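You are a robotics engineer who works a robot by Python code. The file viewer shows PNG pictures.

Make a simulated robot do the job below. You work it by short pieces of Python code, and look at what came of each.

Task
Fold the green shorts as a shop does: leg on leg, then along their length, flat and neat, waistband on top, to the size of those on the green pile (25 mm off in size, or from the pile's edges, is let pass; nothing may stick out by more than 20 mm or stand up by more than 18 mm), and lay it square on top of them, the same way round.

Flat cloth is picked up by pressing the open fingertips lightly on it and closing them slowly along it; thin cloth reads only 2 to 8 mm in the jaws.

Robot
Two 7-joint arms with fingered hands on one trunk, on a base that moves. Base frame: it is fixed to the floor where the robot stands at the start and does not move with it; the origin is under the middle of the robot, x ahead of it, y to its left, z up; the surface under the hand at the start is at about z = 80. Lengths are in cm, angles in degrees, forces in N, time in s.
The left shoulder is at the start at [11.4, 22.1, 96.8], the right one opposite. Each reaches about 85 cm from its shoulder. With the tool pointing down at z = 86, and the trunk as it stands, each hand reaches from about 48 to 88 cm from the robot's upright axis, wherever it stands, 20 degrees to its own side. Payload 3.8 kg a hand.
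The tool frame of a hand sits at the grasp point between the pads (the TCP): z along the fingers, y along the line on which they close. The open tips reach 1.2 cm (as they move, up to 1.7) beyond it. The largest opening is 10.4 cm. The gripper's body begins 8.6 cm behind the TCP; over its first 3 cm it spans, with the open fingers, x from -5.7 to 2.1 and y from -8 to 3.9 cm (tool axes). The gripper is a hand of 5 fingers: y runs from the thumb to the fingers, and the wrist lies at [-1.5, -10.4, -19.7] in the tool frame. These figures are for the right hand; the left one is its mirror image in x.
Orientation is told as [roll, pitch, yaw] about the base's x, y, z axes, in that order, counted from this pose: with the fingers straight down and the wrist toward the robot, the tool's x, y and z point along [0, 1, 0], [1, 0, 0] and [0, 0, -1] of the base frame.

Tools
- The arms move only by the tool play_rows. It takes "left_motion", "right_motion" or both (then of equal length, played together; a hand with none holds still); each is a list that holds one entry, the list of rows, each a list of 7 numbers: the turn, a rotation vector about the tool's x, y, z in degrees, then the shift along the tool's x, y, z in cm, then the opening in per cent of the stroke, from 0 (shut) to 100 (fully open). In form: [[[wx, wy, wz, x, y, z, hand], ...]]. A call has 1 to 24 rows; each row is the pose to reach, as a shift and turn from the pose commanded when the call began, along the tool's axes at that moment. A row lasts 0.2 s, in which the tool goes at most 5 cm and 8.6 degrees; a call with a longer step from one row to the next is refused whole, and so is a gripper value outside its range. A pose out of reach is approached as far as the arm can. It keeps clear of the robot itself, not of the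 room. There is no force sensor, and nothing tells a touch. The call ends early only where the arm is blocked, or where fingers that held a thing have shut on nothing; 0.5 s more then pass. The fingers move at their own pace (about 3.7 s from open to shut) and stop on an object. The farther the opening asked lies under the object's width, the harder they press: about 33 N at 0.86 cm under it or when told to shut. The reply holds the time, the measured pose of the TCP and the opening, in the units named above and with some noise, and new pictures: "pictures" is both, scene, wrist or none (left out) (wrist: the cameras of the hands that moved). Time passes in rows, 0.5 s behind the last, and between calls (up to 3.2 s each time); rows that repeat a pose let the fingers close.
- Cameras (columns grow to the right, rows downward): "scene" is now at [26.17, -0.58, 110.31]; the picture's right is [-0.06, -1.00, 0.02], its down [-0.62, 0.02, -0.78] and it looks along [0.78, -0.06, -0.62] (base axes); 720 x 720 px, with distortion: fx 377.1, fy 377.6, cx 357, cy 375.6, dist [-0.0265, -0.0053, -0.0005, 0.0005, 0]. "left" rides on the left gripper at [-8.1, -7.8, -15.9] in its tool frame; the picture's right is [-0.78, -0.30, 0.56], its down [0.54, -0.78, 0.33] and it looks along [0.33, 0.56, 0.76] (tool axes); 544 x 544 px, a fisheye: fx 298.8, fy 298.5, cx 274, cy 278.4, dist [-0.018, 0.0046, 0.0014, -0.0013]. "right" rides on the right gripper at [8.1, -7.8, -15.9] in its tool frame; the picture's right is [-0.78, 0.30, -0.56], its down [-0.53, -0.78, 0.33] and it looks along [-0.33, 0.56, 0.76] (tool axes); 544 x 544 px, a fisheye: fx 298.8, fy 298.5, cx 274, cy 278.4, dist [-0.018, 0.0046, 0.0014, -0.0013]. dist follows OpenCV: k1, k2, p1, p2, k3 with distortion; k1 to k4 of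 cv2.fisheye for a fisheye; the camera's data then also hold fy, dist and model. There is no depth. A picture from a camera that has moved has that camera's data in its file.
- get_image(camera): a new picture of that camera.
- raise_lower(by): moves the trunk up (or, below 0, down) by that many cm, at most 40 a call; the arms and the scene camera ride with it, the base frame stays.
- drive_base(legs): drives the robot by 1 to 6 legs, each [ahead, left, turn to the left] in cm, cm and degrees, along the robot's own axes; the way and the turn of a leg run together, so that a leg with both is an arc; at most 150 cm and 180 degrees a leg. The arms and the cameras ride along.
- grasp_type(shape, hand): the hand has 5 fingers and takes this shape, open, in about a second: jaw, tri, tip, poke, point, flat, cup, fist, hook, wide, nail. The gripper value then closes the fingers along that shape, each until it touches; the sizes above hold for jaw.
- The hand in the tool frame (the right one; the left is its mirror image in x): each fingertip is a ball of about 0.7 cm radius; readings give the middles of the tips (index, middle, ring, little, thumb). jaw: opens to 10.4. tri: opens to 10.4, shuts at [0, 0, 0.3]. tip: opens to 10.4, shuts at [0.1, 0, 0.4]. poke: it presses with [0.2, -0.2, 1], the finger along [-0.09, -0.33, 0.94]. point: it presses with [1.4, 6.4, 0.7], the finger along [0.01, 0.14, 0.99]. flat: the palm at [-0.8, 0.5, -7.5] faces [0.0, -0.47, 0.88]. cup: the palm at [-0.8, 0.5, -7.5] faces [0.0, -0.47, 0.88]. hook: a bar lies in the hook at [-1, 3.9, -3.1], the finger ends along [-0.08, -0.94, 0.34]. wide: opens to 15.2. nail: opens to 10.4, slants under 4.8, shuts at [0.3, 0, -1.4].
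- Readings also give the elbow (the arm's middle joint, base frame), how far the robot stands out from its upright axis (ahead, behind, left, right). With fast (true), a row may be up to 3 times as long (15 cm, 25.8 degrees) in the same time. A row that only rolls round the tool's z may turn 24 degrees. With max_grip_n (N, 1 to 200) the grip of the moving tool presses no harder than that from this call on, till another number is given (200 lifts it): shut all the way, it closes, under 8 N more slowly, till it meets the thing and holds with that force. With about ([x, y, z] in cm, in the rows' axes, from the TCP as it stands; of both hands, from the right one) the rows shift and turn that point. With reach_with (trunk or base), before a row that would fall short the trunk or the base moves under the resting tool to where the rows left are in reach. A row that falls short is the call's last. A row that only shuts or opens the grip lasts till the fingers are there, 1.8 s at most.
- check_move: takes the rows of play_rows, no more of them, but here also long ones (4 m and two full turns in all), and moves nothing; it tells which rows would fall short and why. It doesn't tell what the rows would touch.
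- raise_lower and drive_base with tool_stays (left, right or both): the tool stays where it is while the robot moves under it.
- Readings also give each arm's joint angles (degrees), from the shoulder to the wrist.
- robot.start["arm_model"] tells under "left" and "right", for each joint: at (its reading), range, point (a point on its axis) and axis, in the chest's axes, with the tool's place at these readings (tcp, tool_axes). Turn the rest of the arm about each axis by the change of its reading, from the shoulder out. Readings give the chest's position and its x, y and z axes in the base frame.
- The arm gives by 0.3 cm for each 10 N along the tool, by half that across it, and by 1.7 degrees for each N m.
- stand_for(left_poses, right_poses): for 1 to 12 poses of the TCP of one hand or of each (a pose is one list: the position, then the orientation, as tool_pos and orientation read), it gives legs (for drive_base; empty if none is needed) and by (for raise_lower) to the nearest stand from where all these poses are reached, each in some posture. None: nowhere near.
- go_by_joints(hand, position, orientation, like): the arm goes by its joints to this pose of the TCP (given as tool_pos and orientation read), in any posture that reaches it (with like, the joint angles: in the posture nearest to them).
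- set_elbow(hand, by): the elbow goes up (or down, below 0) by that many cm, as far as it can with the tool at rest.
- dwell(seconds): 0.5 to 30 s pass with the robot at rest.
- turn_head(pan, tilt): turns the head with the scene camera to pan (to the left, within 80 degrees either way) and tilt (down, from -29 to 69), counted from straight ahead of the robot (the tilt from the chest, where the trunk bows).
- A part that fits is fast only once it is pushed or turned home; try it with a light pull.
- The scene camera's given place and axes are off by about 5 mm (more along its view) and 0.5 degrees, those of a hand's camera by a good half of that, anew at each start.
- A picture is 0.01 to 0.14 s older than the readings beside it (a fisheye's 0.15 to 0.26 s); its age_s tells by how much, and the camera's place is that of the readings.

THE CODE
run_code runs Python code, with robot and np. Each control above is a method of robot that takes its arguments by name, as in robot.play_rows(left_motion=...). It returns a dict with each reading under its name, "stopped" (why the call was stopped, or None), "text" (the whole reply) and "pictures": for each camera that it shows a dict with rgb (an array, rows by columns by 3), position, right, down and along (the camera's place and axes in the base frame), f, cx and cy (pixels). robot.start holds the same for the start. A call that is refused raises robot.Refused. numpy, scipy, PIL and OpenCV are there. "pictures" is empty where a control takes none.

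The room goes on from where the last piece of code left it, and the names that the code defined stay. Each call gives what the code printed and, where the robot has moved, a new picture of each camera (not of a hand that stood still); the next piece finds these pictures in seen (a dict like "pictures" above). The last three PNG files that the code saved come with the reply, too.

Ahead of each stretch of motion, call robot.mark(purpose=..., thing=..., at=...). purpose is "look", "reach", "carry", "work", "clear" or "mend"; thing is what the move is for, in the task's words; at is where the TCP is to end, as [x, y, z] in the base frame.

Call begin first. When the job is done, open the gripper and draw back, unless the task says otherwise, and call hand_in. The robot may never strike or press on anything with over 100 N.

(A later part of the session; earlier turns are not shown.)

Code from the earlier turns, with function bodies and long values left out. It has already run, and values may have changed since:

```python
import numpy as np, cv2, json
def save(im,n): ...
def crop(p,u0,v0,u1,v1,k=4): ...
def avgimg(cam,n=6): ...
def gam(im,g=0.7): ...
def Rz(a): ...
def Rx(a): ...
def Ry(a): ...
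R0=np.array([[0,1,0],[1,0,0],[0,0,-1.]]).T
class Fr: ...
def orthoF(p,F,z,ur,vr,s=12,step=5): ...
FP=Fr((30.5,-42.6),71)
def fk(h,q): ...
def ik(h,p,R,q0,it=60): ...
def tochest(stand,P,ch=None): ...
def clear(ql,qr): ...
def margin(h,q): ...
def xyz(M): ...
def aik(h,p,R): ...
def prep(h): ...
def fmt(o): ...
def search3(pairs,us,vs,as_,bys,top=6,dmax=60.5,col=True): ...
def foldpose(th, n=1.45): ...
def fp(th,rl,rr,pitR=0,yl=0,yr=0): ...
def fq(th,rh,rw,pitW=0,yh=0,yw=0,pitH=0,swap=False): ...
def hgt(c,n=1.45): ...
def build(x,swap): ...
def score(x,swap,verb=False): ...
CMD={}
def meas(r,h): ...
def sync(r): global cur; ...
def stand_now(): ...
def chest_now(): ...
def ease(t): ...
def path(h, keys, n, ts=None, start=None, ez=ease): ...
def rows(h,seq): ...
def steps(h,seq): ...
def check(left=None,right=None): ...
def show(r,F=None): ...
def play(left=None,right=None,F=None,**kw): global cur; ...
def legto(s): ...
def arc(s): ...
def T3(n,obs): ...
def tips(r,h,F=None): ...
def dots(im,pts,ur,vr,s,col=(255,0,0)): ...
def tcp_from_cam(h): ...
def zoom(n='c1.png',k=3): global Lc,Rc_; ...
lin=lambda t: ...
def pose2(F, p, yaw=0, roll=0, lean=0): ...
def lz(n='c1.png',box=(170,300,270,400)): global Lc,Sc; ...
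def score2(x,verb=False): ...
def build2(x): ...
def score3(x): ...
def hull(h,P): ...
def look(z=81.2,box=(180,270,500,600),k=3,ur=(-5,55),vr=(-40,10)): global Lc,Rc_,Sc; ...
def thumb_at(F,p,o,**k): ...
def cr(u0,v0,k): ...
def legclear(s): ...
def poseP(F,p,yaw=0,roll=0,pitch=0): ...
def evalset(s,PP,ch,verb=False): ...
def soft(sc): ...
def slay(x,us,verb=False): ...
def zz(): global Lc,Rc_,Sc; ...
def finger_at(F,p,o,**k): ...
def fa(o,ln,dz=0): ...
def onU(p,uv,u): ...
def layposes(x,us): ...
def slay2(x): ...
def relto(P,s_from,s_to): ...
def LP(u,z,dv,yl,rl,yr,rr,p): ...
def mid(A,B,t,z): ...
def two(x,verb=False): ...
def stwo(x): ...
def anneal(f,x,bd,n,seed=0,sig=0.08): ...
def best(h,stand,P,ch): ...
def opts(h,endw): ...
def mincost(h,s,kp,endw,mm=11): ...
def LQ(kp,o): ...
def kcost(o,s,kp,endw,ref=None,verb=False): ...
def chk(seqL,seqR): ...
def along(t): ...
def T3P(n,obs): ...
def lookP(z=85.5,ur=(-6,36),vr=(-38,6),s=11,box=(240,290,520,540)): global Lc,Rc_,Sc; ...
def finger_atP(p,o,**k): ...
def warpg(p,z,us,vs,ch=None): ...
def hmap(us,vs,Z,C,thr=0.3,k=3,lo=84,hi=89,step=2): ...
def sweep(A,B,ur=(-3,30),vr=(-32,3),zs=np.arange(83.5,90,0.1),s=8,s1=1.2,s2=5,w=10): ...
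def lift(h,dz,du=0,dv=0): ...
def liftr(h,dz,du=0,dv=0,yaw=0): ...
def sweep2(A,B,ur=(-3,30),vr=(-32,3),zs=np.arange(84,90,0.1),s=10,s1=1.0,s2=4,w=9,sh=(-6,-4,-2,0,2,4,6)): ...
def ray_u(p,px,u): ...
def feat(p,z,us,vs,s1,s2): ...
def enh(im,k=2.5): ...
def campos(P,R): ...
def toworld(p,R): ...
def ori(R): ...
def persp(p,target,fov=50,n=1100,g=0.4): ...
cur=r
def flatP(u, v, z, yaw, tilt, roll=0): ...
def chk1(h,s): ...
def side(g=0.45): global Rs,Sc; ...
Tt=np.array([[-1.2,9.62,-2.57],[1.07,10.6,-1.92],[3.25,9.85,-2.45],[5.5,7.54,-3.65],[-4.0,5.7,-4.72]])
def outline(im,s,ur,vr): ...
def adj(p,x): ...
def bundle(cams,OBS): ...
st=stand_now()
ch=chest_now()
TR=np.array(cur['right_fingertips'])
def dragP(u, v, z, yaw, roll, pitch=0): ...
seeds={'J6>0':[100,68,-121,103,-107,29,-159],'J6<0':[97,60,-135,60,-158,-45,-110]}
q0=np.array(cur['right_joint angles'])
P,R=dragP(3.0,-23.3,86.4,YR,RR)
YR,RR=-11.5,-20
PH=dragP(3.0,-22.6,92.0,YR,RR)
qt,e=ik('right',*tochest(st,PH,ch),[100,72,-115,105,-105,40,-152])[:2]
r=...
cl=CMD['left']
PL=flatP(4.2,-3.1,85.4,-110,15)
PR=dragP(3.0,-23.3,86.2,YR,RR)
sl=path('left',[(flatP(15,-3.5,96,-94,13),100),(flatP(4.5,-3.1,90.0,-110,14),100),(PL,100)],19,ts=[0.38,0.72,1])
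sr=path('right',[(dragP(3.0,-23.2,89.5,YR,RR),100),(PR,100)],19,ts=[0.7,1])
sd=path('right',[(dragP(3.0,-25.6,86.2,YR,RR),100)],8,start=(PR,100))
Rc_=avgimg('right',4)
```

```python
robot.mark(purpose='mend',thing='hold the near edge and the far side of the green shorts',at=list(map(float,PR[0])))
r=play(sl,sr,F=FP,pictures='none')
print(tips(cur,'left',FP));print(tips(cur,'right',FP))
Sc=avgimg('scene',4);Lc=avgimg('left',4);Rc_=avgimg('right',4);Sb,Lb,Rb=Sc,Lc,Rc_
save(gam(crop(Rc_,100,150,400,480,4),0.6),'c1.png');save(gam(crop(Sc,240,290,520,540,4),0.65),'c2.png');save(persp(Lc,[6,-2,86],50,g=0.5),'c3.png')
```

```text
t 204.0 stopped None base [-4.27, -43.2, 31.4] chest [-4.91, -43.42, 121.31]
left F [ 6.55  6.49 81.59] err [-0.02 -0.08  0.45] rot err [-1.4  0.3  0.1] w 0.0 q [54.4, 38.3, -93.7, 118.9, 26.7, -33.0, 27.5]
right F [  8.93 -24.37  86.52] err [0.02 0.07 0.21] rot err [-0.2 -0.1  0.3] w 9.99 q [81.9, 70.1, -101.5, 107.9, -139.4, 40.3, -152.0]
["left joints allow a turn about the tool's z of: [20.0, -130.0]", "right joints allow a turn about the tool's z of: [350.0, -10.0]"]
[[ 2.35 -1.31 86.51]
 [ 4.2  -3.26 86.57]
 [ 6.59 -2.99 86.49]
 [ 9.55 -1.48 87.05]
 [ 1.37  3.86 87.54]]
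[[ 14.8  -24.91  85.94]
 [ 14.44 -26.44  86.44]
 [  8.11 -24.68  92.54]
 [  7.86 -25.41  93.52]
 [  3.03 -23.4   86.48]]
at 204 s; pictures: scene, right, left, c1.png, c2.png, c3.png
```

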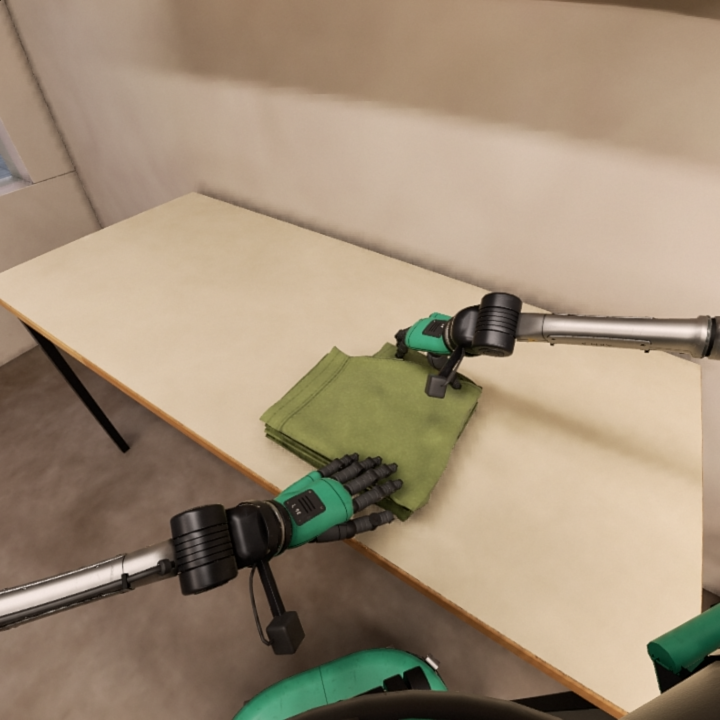

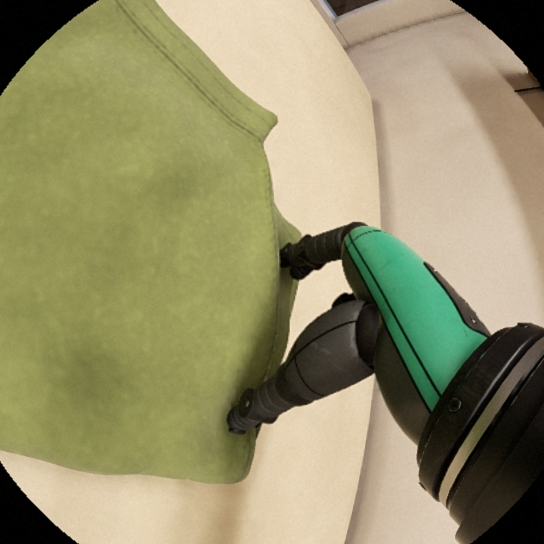

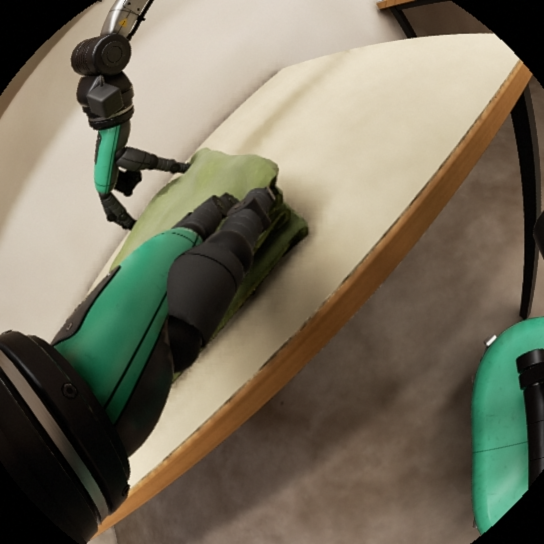

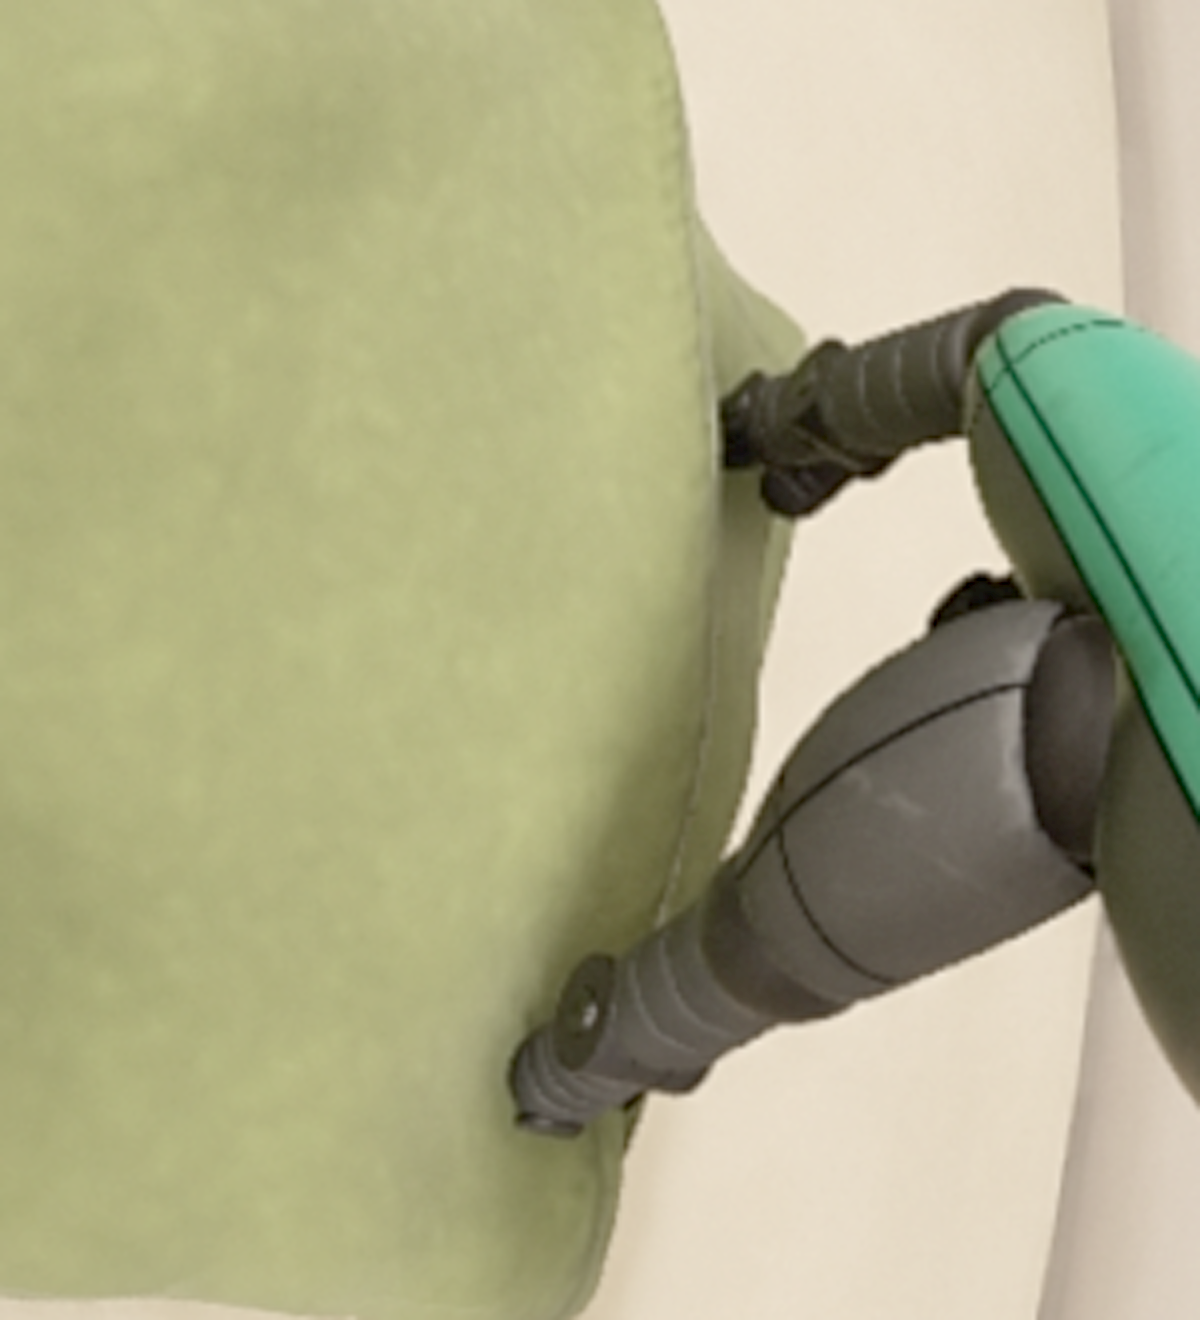

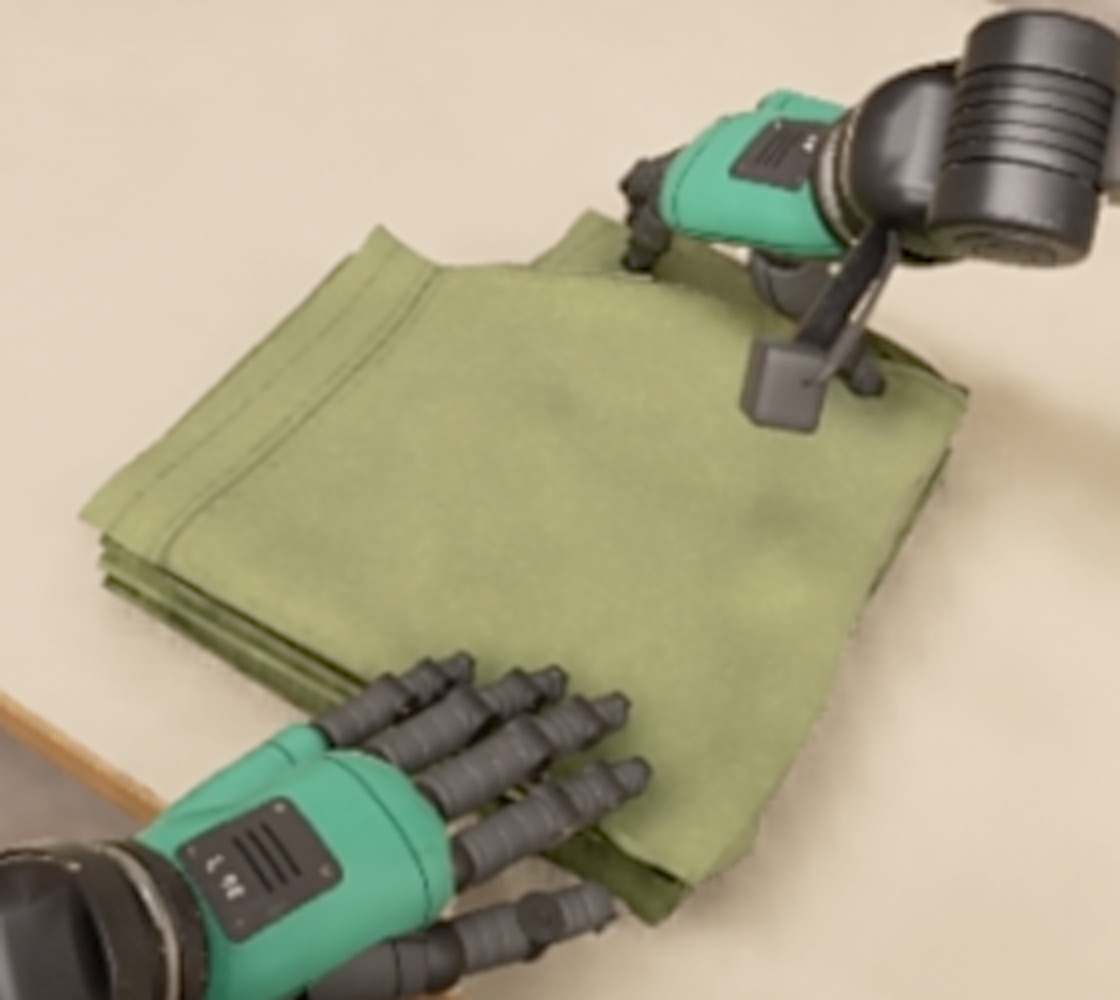

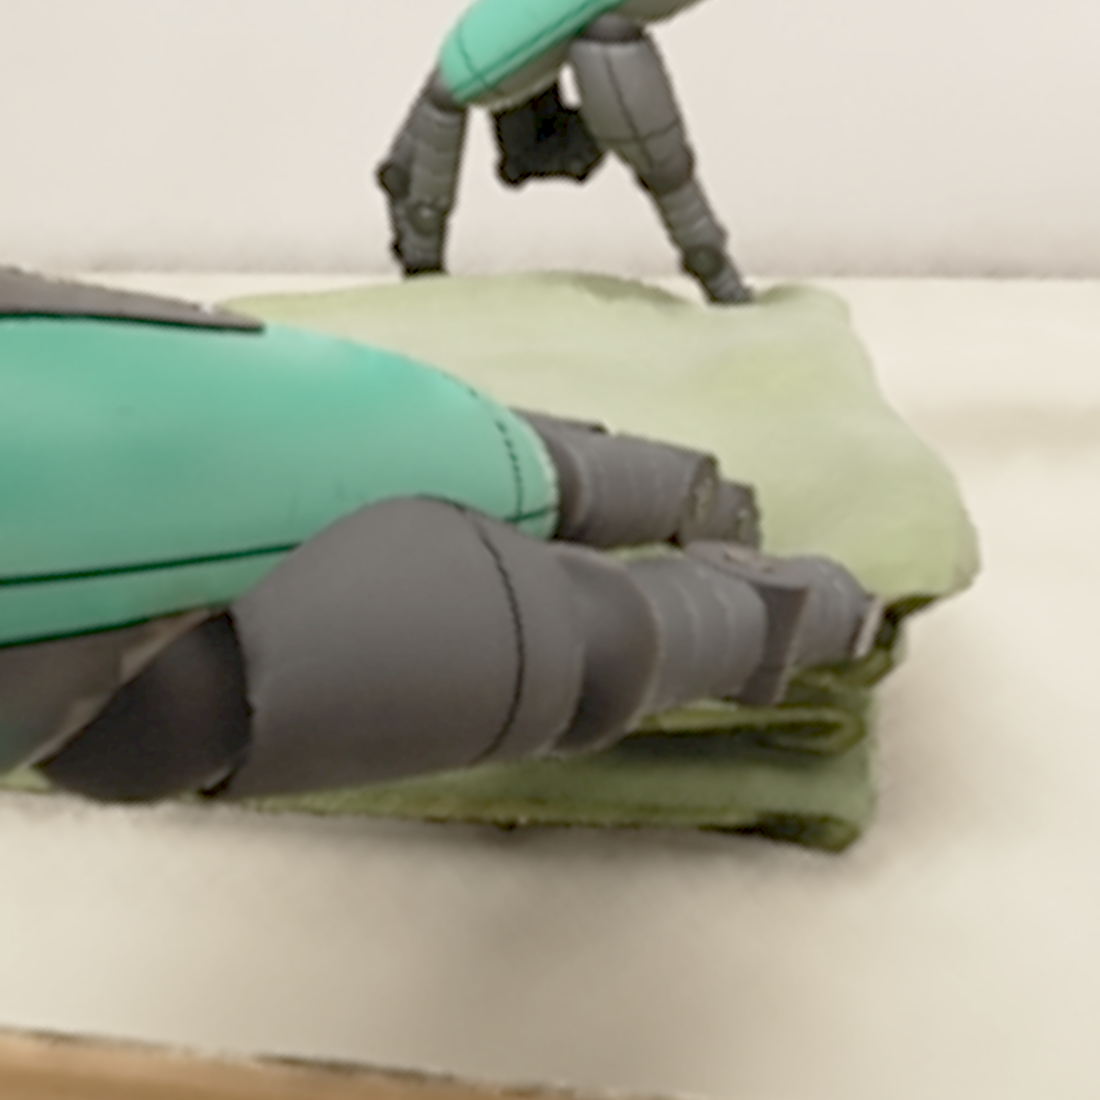

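```python
PL=flatP(4.2,-3.1,84.5,-110,17)
sl=path('left',[(PL,100)],2,ez=lin);sl+=sl[-1:]*8
P1=dragP(3.0,-23.3,86.1,YR,RR)
sr=path('right',[(P1,100)],2,ez=lin)+path('right',[(dragP(3.0,-25.6,86.1,YR,RR),100)],8,start=(P1,100))
robot.mark(purpose='mend',thing='draw the far side of the green shorts out to the pile edge',at=list(map(float,sr[-1][0])))
r=play(sl,sr,F=FP,pictures='none')
print(tips(cur,'left',FP));print(tips(cur,'right',FP))
Sc=avgimg('scene',4);Lc=avgimg('left',4);Rc_=avgimg('right',4)
save(np.hstack([orthoF(q,FP,85.6,(-4,31),(-34,4),s=17) for q in (Rb,Rc_)]),'c1.png');save(gam(crop(Sc,240,290,520,540,4),0.65),'c2.png')
save(np.hstack([orthoF(q,FP,85.6,(-4,31),(-34,4),s=17) for q in (Sb,Sc)]),'c3.png')
```

```text
t 207.2 stopped None base [-4.27, -43.2, 31.4] chest [-4.88, -43.45, 121.31]
left F [ 6.53  6.34 81.65] err [-0.1  -0.36  1.06] rot err [-3.5  0.6  0.1] w 0.0 q [55.4, 38.1, -94.7, 119.0, 25.5, -32.9, 28.9]
right F [  8.87 -26.81  86.17] err [-0.04 -0.07 -0.04] rot err [-0.1  0.2  0.2] w 9.99 q [82.3, 69.2, -101.7, 102.9, -135.2, 37.5, -156.7]
["left joints allow a turn about the tool's z of: [20.0, -120.0]", "right joints allow a turn about the tool's z of: [360.0, -10.0]"]
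[[ 2.46 -1.47 86.28]
 [ 4.18 -3.32 86.37]
 [ 6.47 -3.   86.38]
 [ 9.5  -1.46 87.03]
 [ 1.31  3.74 87.58]]
[[ 14.74 -27.36  85.56]
 [ 14.38 -28.89  86.05]
 [  8.09 -27.13  92.19]
 [  7.83 -27.87  93.18]
 [  2.57 -25.59  86.39]]
at 207 s; pictures: scene, right, c1.png, c2.png, c3.png
```

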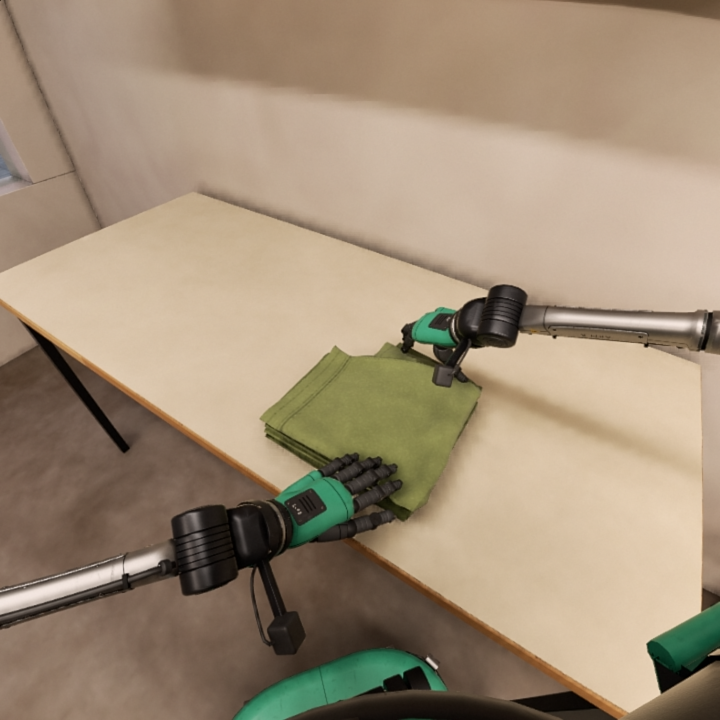

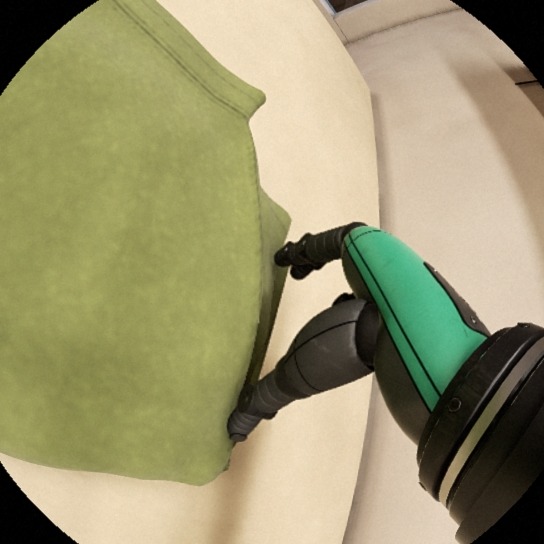

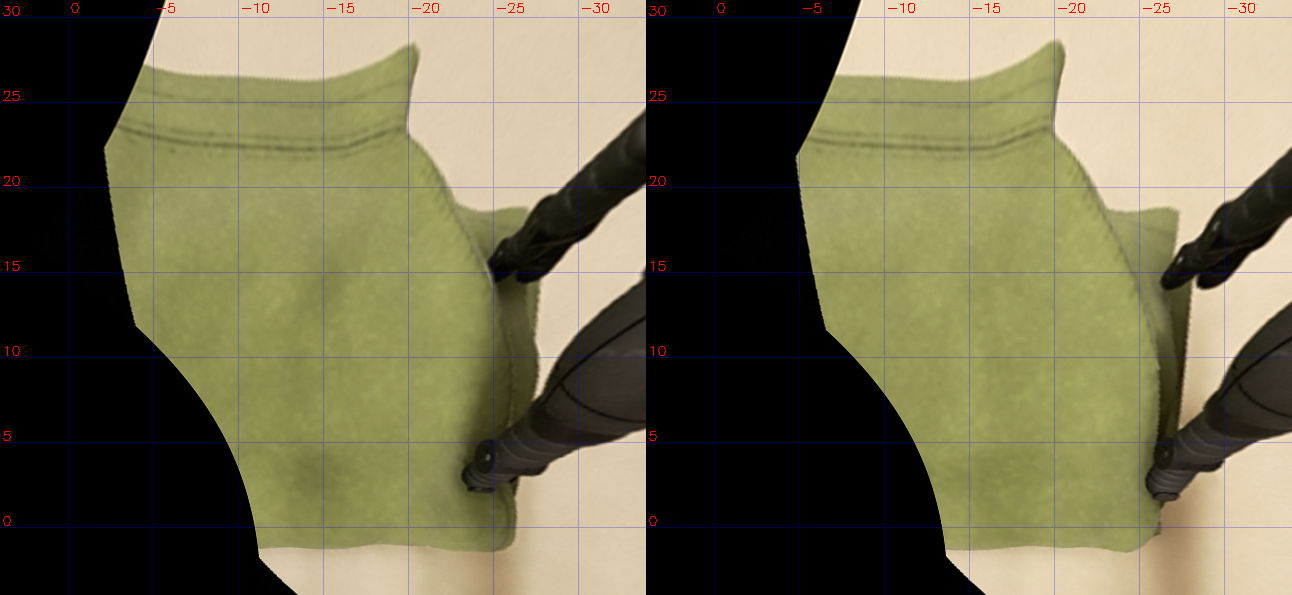

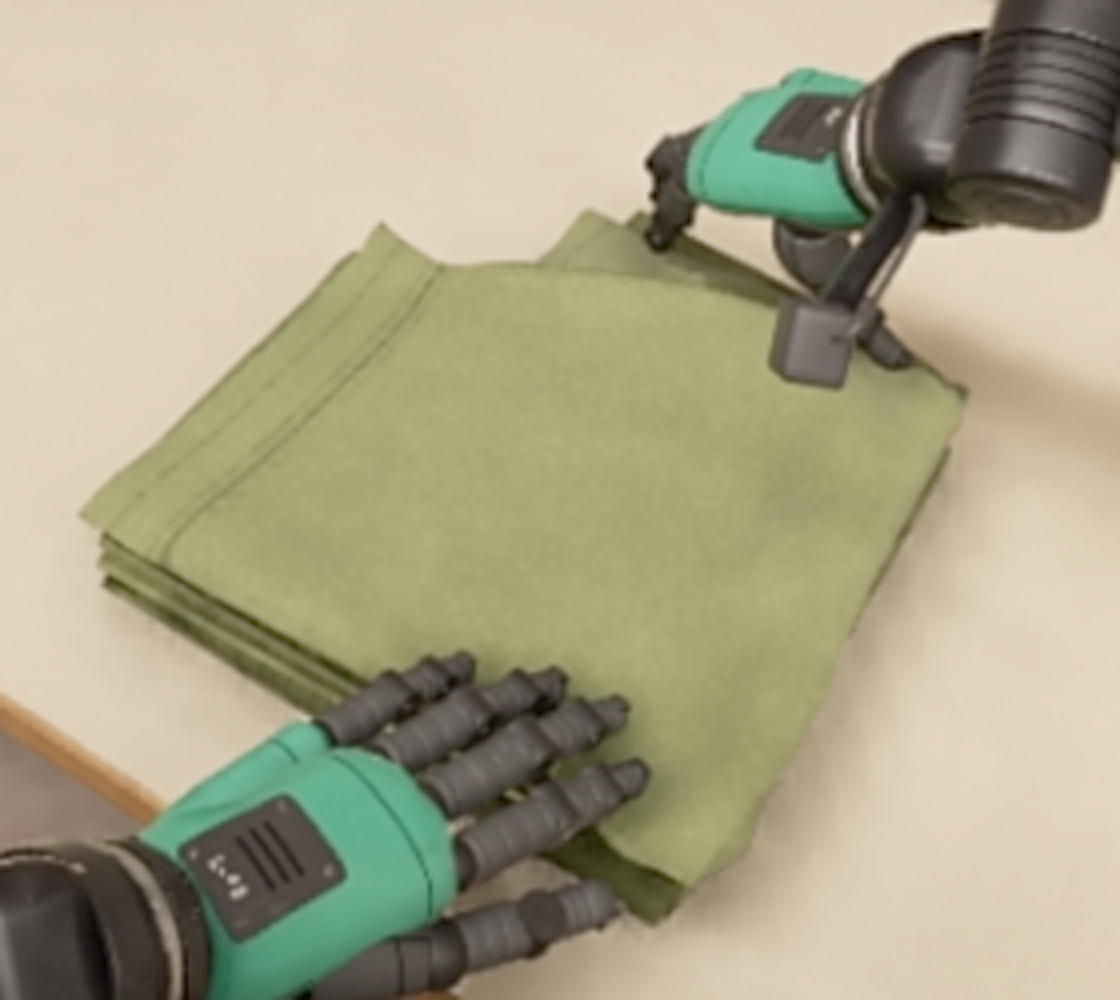

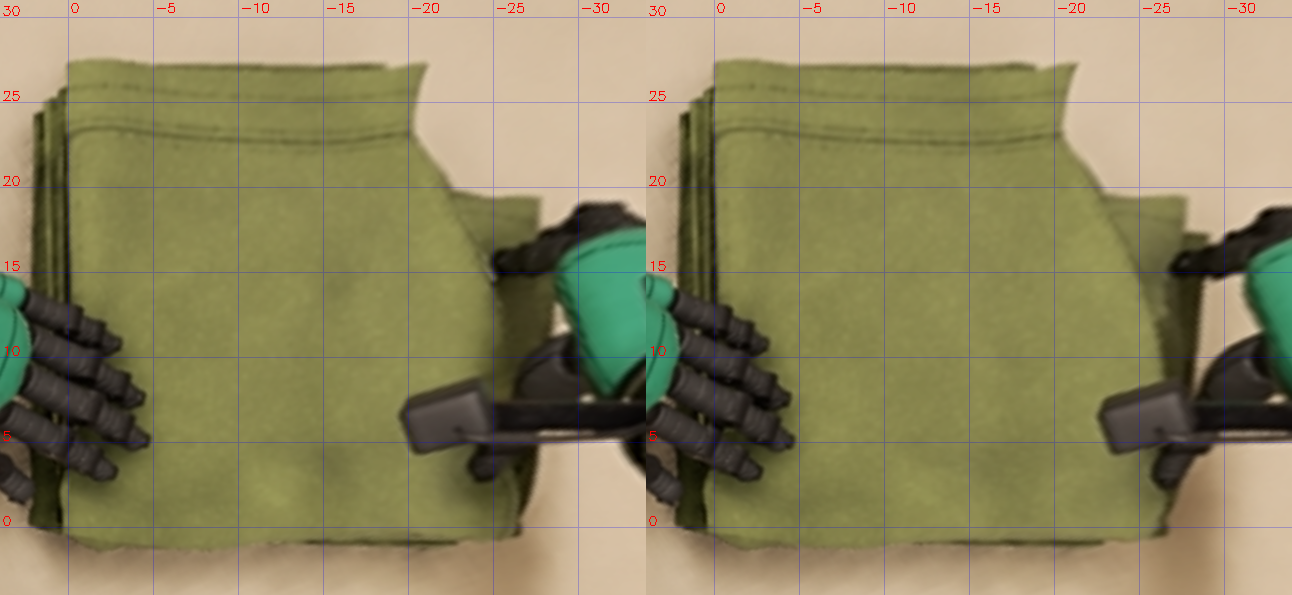

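```python
for yr in (-50,-60,-70):
    PL=flatP(23.8,-4.6,84.6,-86,15);PR=poseP(FP,[16.2,-25.2,86.0],yr,0,0)
    sl=path('left',[(flatP(4.5,-3.1,89.5,-109,15),100),(flatP(14,-3.6,91.3,-98,14),100),(flatP(23.5,-4.5,89.3,-86,13),100),(PL,100)],24,ts=[0.22,0.48,0.76,1])
    sr=path('right',[(dragP(3.2,-26.2,90.3,YR-2,RR+2),85),(poseP(FP,[13,-26.3,92.0],(YR+yr)/2-6,-8,0),45),(poseP(FP,[16.2,-25.3,89.3],yr,0,0),2),(PR,0)],24,ts=[0.22,0.5,0.8,1],ez=lambda t:0.5*t+0.5*ease(t))
    print(yr);check(sl,sr)
```

```text
-50
steps {'left': (np.float64(2.0), 3.1), 'right': (np.float64(1.0), 5.6)}
every row is in reach
left fingertips at the last pose, as now bent (base frame): [[40.9, -23.6, 84.9], [42.6, -21.6, 84.8], [42.2, -19.3, 84.9], [40.4, -16.5, 85.6], [36.0, -25.1, 86.2]]
right fingertips at the last pose, as now bent (base frame): [[64.8, -32.6, 85.7], [65.4, -34.2, 85.6], [59.9, -38.1, 91.5], [60.2, -39.1, 92.2], [53.7, -37.9, 86.2]]
model m/d/e 15/17/6 14/17/6 13/17/6 12/17/5 11/17/5 11/17/5 13/17/5 18/17/6 19/17/7 19/18/8 19/18/9 20/18/10 21/18/12 23/18/13 25/19/14 27/19/15 28/19/16 28/19/16 29/19/16 30/19/16 31/19/16 30/19/16 30/19/16 29/19/16
-60
steps {'left': (np.float64(2.0), 3.1), 'right': (np.float64(1.0), 6.6)}
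every row is in reach
left fingertips at the last pose, as now bent (base frame): [[40.9, -23.6, 84.9], [42.6, -21.6, 84.8], [42.2, -19.3, 84.9], [40.4, -16.5, 85.6], [36.0, -25.1, 86.2]]
right fingertips at the last pose, as now bent (base frame): [[65.2, -33.6, 85.7], [65.6, -35.2, 85.6], [59.4, -38.1, 91.5], [59.5, -39.2, 92.2], [53.3, -36.8, 86.2]]
model m/d/e 15/17/6 14/17/6 13/17/6 12/17/5 11/17/5 11/17/5 13/17/5 19/17/6 19/17/7 19/17/8 19/17/9 20/18/10 21/18/12 23/18/13 25/18/14 27/19/15 28/19/16 28/19/16 29/19/16 29/19/16 29/19/16 28/19/16 27/19/16 27/19/16
-70
steps {'left': (np.float64(2.0), 3.1), 'right': (np.float64(1.0), 7.6)}
every row is in reach
left fingertips at the last pose, as now bent (base frame): [[40.9, -23.6, 84.9], [42.6, -21.6, 84.8], [42.2, -19.3, 84.9], [40.4, -16.5, 85.6], [36.0, -25.1, 86.2]]
right fingertips at the last pose, as now bent (base frame): [[65.5, -34.6, 85.7], [65.5, -36.3, 85.6], [59.0, -38.0, 91.5], [58.9, -39.1, 92.2], [53.2, -35.7, 86.2]]
model m/d/e 15/17/6 14/17/6 13/17/6 12/17/5 11/17/5 11/17/5 14/17/5 19/17/6 19/17/7 19/17/8 19/17/9 20/18/10 21/18/12 23/18/13 25/19/14 27/19/15 28/19/16 28/20/16 29/20/16 29/20/16 29/20/16 28/20/16 28/20/16 27/20/16
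at 207 s; pictures: scene
```

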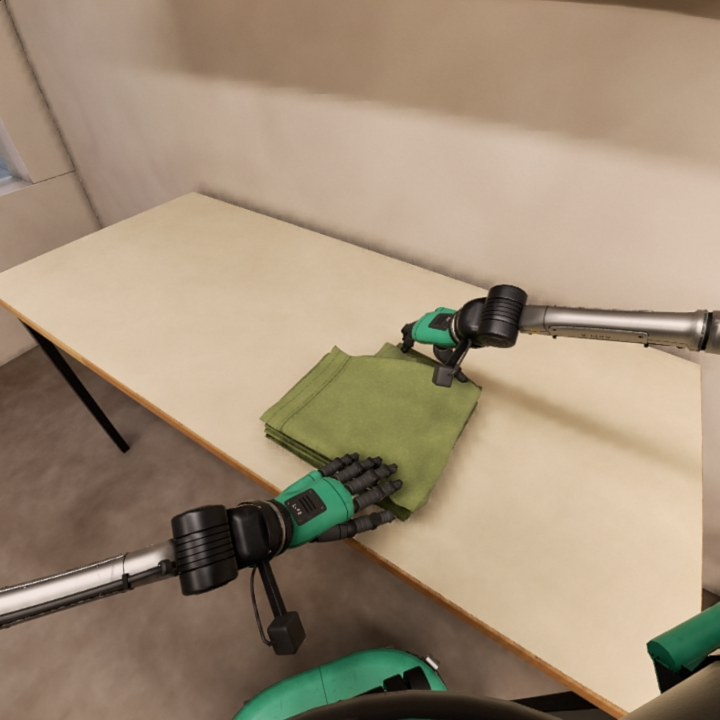

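```python
yr=-40
PL=flatP(23.8,-4.6,84.6,-86,15);PR=poseP(FP,[16.1,-25.0,85.9],yr,0,0)
sl=path('left',[(flatP(4.5,-3.1,89.5,-109,15),100),(flatP(14,-3.6,91.3,-98,14),100),(flatP(23.5,-4.5,89.3,-86,13),100),(PL,100)],24,ts=[0.22,0.48,0.76,1])
sr=path('right',[(dragP(3.1,-26.2,90.0,YR-3,RR+1),85),(poseP(FP,[13,-26.5,91.6],-32,-9,0),40),(poseP(FP,[16.1,-25.1,89.2],yr,0,0),12),(PR,12)],24,ts=[0.2,0.48,0.76,1],ez=lambda t:0.5*t+0.5*ease(t))
check(sl,sr)
sd=path('right',[(poseP(FP,[15.8,-27.6,85.7],yr,0,0),12)],2,start=(PR,12));print(chk1('right',sr[1::2]+sd))
if all('short' not in l for l in chk(sl,sr)):
    robot.mark(purpose='mend',thing='hold the waistband and the leg hems of the green shorts',at=list(map(float,PR[0])))
    r=play(sl,sr,F=FP,pictures='none')
    print(tips(cur,'left',FP));print(tips(cur,'right',FP))
    Sc=avgimg('scene',4);Lc=avgimg('left',6);Rc_=avgimg('right',4);Sb,Lb,Rb=Sc,Lc,Rc_
    save(gam(crop(Rc_,150,200,400,450,4),0.6),'c1.png');save(gam(crop(Sc,240,290,520,540,4),0.65),'c2.png');save(persp(Lc,[11,0,85.5],60,n=1300,g=0.45)[400:950],'c3.png')
```

```text
steps {'left': (np.float64(2.0), 3.1), 'right': (np.float64(1.0), 4.3)}
every row is in reach
left fingertips at the last pose, as now bent (base frame): [[40.9, -23.6, 84.9], [42.6, -21.6, 84.8], [42.2, -19.3, 84.9], [40.4, -16.5, 85.6], [36.0, -25.1, 86.2]]
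right fingertips at the last pose, as now bent (base frame): [[64.0, -31.8, 85.6], [64.9, -33.2, 85.5], [60.1, -38.0, 91.4], [60.6, -39.0, 92.1], [54.0, -38.9, 86.1]]
model m/d/e 15/17/6 14/17/6 13/17/6 13/17/5 13/17/5 14/17/5 17/17/5 19/17/6 19/17/7 19/17/8 19/18/9 20/18/10 21/18/12 23/18/13 25/19/14 27/19/15 28/19/16 28/19/16 29/19/16 30/19/16 31/19/16 32/19/16 33/19/16 34/19/16
['every row is in reach']
t 212.5 stopped None base [-4.28, -43.2, 31.4] chest [-5.08, -43.48, 121.34]
left F [21.93  5.18 80.98] err [-0.11 -0.02  0.64] rot err [-2.2 -0.3 -0.2] w 0.0 q [51.5, 45.2, -83.8, 110.6, 20.1, -32.2, 41.8]
right F [ 16.12 -24.96  86.39] err [0.02 0.04 0.49] rot err [-0.1 -0.   0.3] w 1.33 q [79.1, 56.1, -94.3, 91.6, -129.5, 46.6, -126.9]
["left joints allow a turn about the tool's z of: [20.0, -130.0]", "right joints allow a turn about the tool's z of: [120.0, -20.0]"]
[[21.34 -3.61 86.22]
 [23.6  -4.71 86.18]
 [25.83 -3.49 86.06]
 [27.81 -0.7  86.4 ]
 [18.23  0.78 86.98]]
[[ 17.67 -25.24  86.09]
 [ 16.55 -26.45  85.98]
 [ 13.99 -26.44  91.95]
 [ 13.2  -27.16  92.54]
 [ 15.   -24.28  86.09]]
at 213 s; pictures: scene, right, left, c1.png, c2.png, c3.png
```

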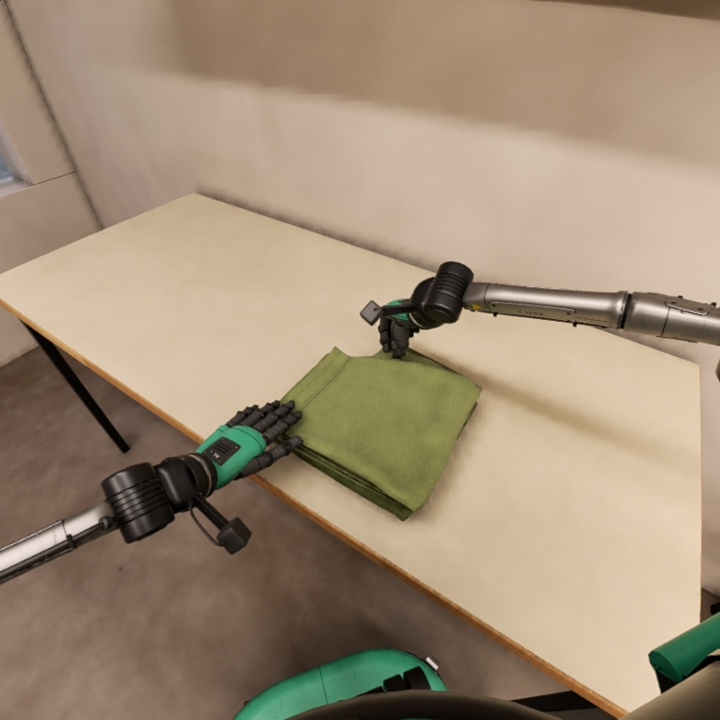

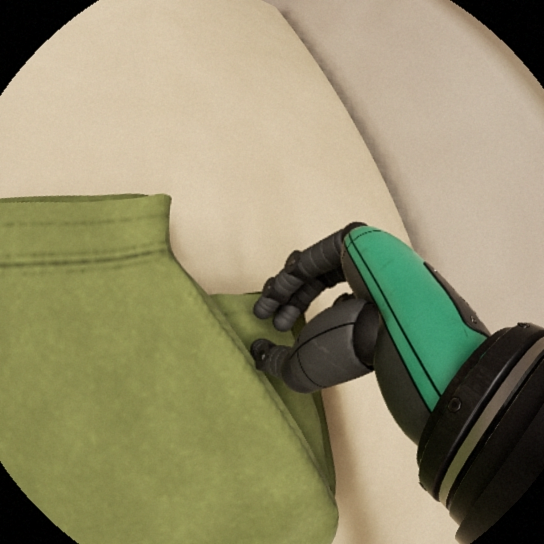

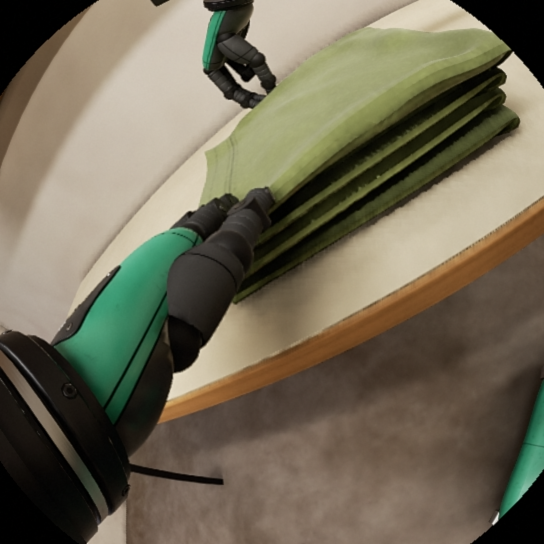

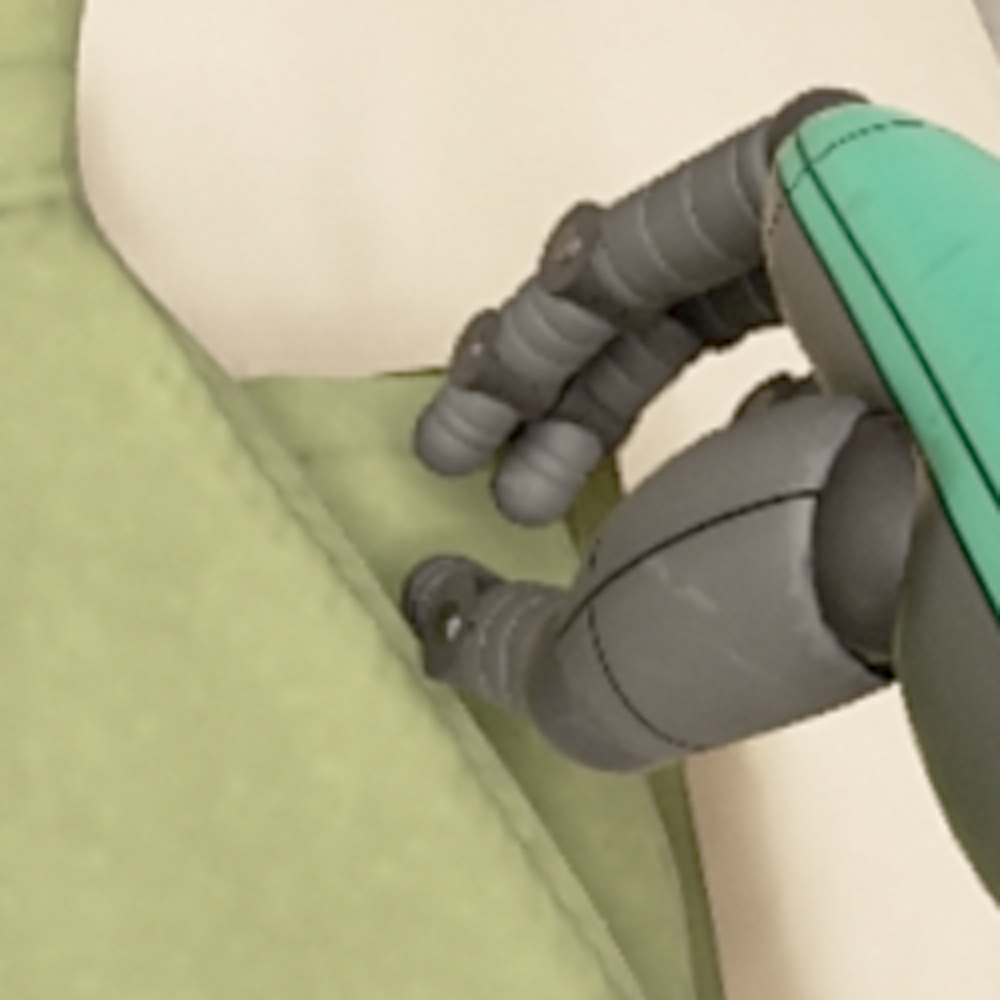

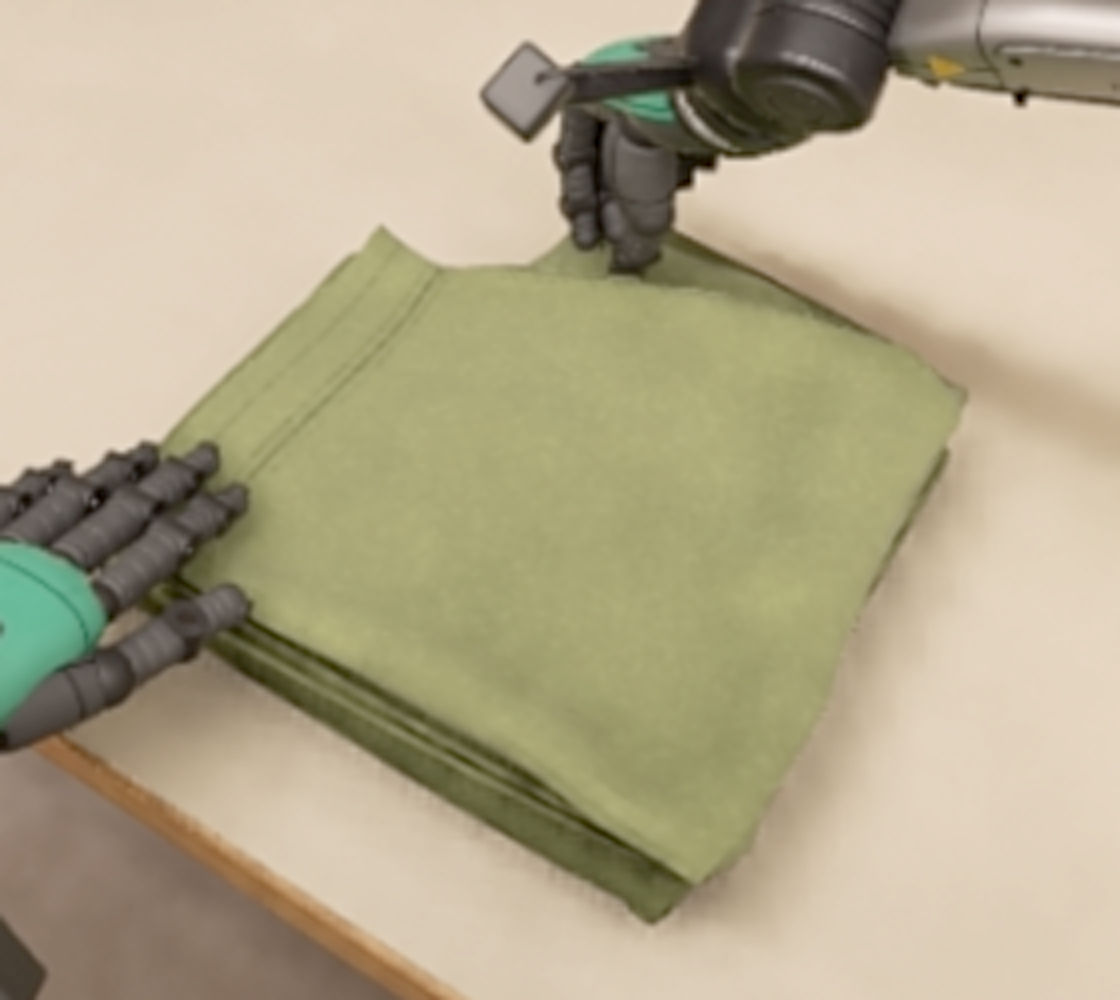

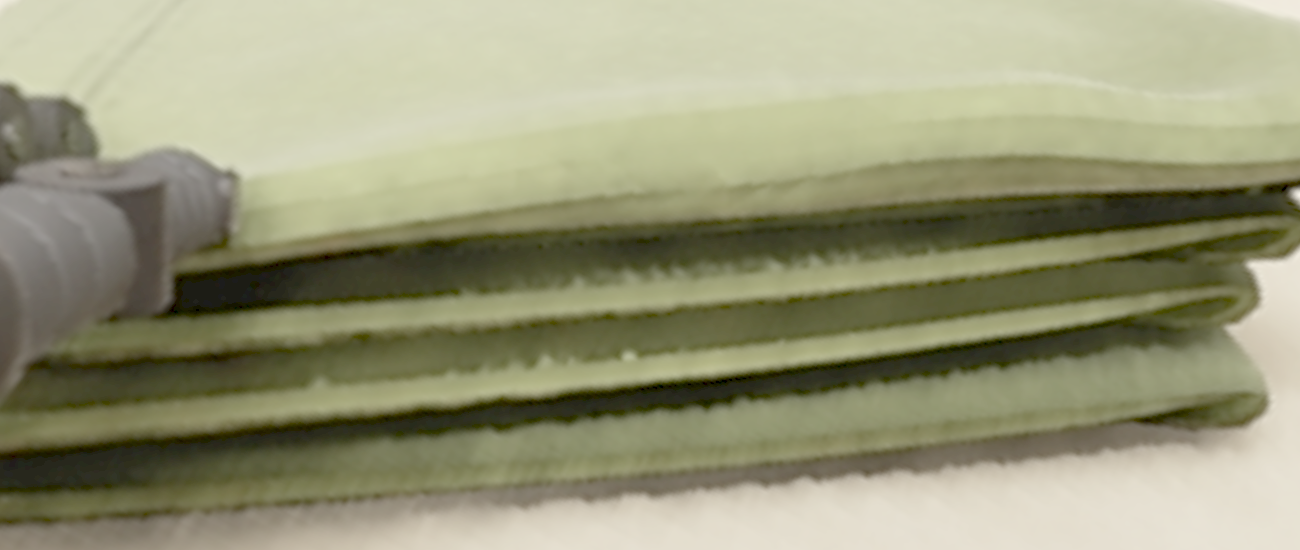

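```python
sr=path('right',[(poseP(FP,[15.9,-27.3,85.95],yr,0,0),12)],9)
sl=[(CMD['left'][0],CMD['left'][1],100.)]*len(sr)
robot.mark(purpose='mend',thing='draw the legs of the green shorts out to the pile edge',at=list(map(float,sr[-1][0])))
r=play(sl,sr,F=FP,pictures='none')
print(tips(cur,'left',FP));print(tips(cur,'right',FP))
Sc=avgimg('scene',4);Lc=avgimg('left',6);Rc_=avgimg('right',4)
save(np.hstack([orthoF(q,FP,85.6,(-4,31),(-34,4),s=17) for q in (Rb,Rc_)]),'c1.png');save(gam(crop(Sc,240,290,520,540,4),0.65),'c2.png')
save(np.hstack([orthoF(q,FP,85.6,(-4,31),(-34,4),s=17) for q in (Sb,Sc)]),'c3.png')
```

```text
t 214.9 stopped None base [-4.27, -43.2, 31.4] chest [-4.94, -43.44, 121.24]
left F [21.97  4.92 81.24] err [-0.08 -0.28  0.9 ] rot err [-2.7 -0.5 -0.3] w 0.0 q [51.6, 45.3, -83.6, 110.9, 19.9, -32.0, 41.9]
right F [ 15.95 -27.16  86.09] err [0.05 0.14 0.14] rot err [-0.  -0.   0.3] w 0.85 q [80.9, 55.7, -96.5, 87.4, -125.8, 43.6, -130.7]
["left joints allow a turn about the tool's z of: [20.0, -130.0]", "right joints allow a turn about the tool's z of: [110.0, -20.0]"]
[[21.29 -3.79 86.17]
 [23.7  -4.73 86.09]
 [25.8  -3.55 86.1 ]
 [27.82 -0.93 86.72]
 [18.24  0.58 87.27]]
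[[ 17.19 -27.02  85.77]
 [ 16.09 -28.51  85.73]
 [ 13.85 -28.66  92.28]
 [ 13.05 -29.61  92.79]
 [ 15.47 -26.52  86.02]]
at 215 s; pictures: scene, right, c1.png, c2.png, c3.png
```

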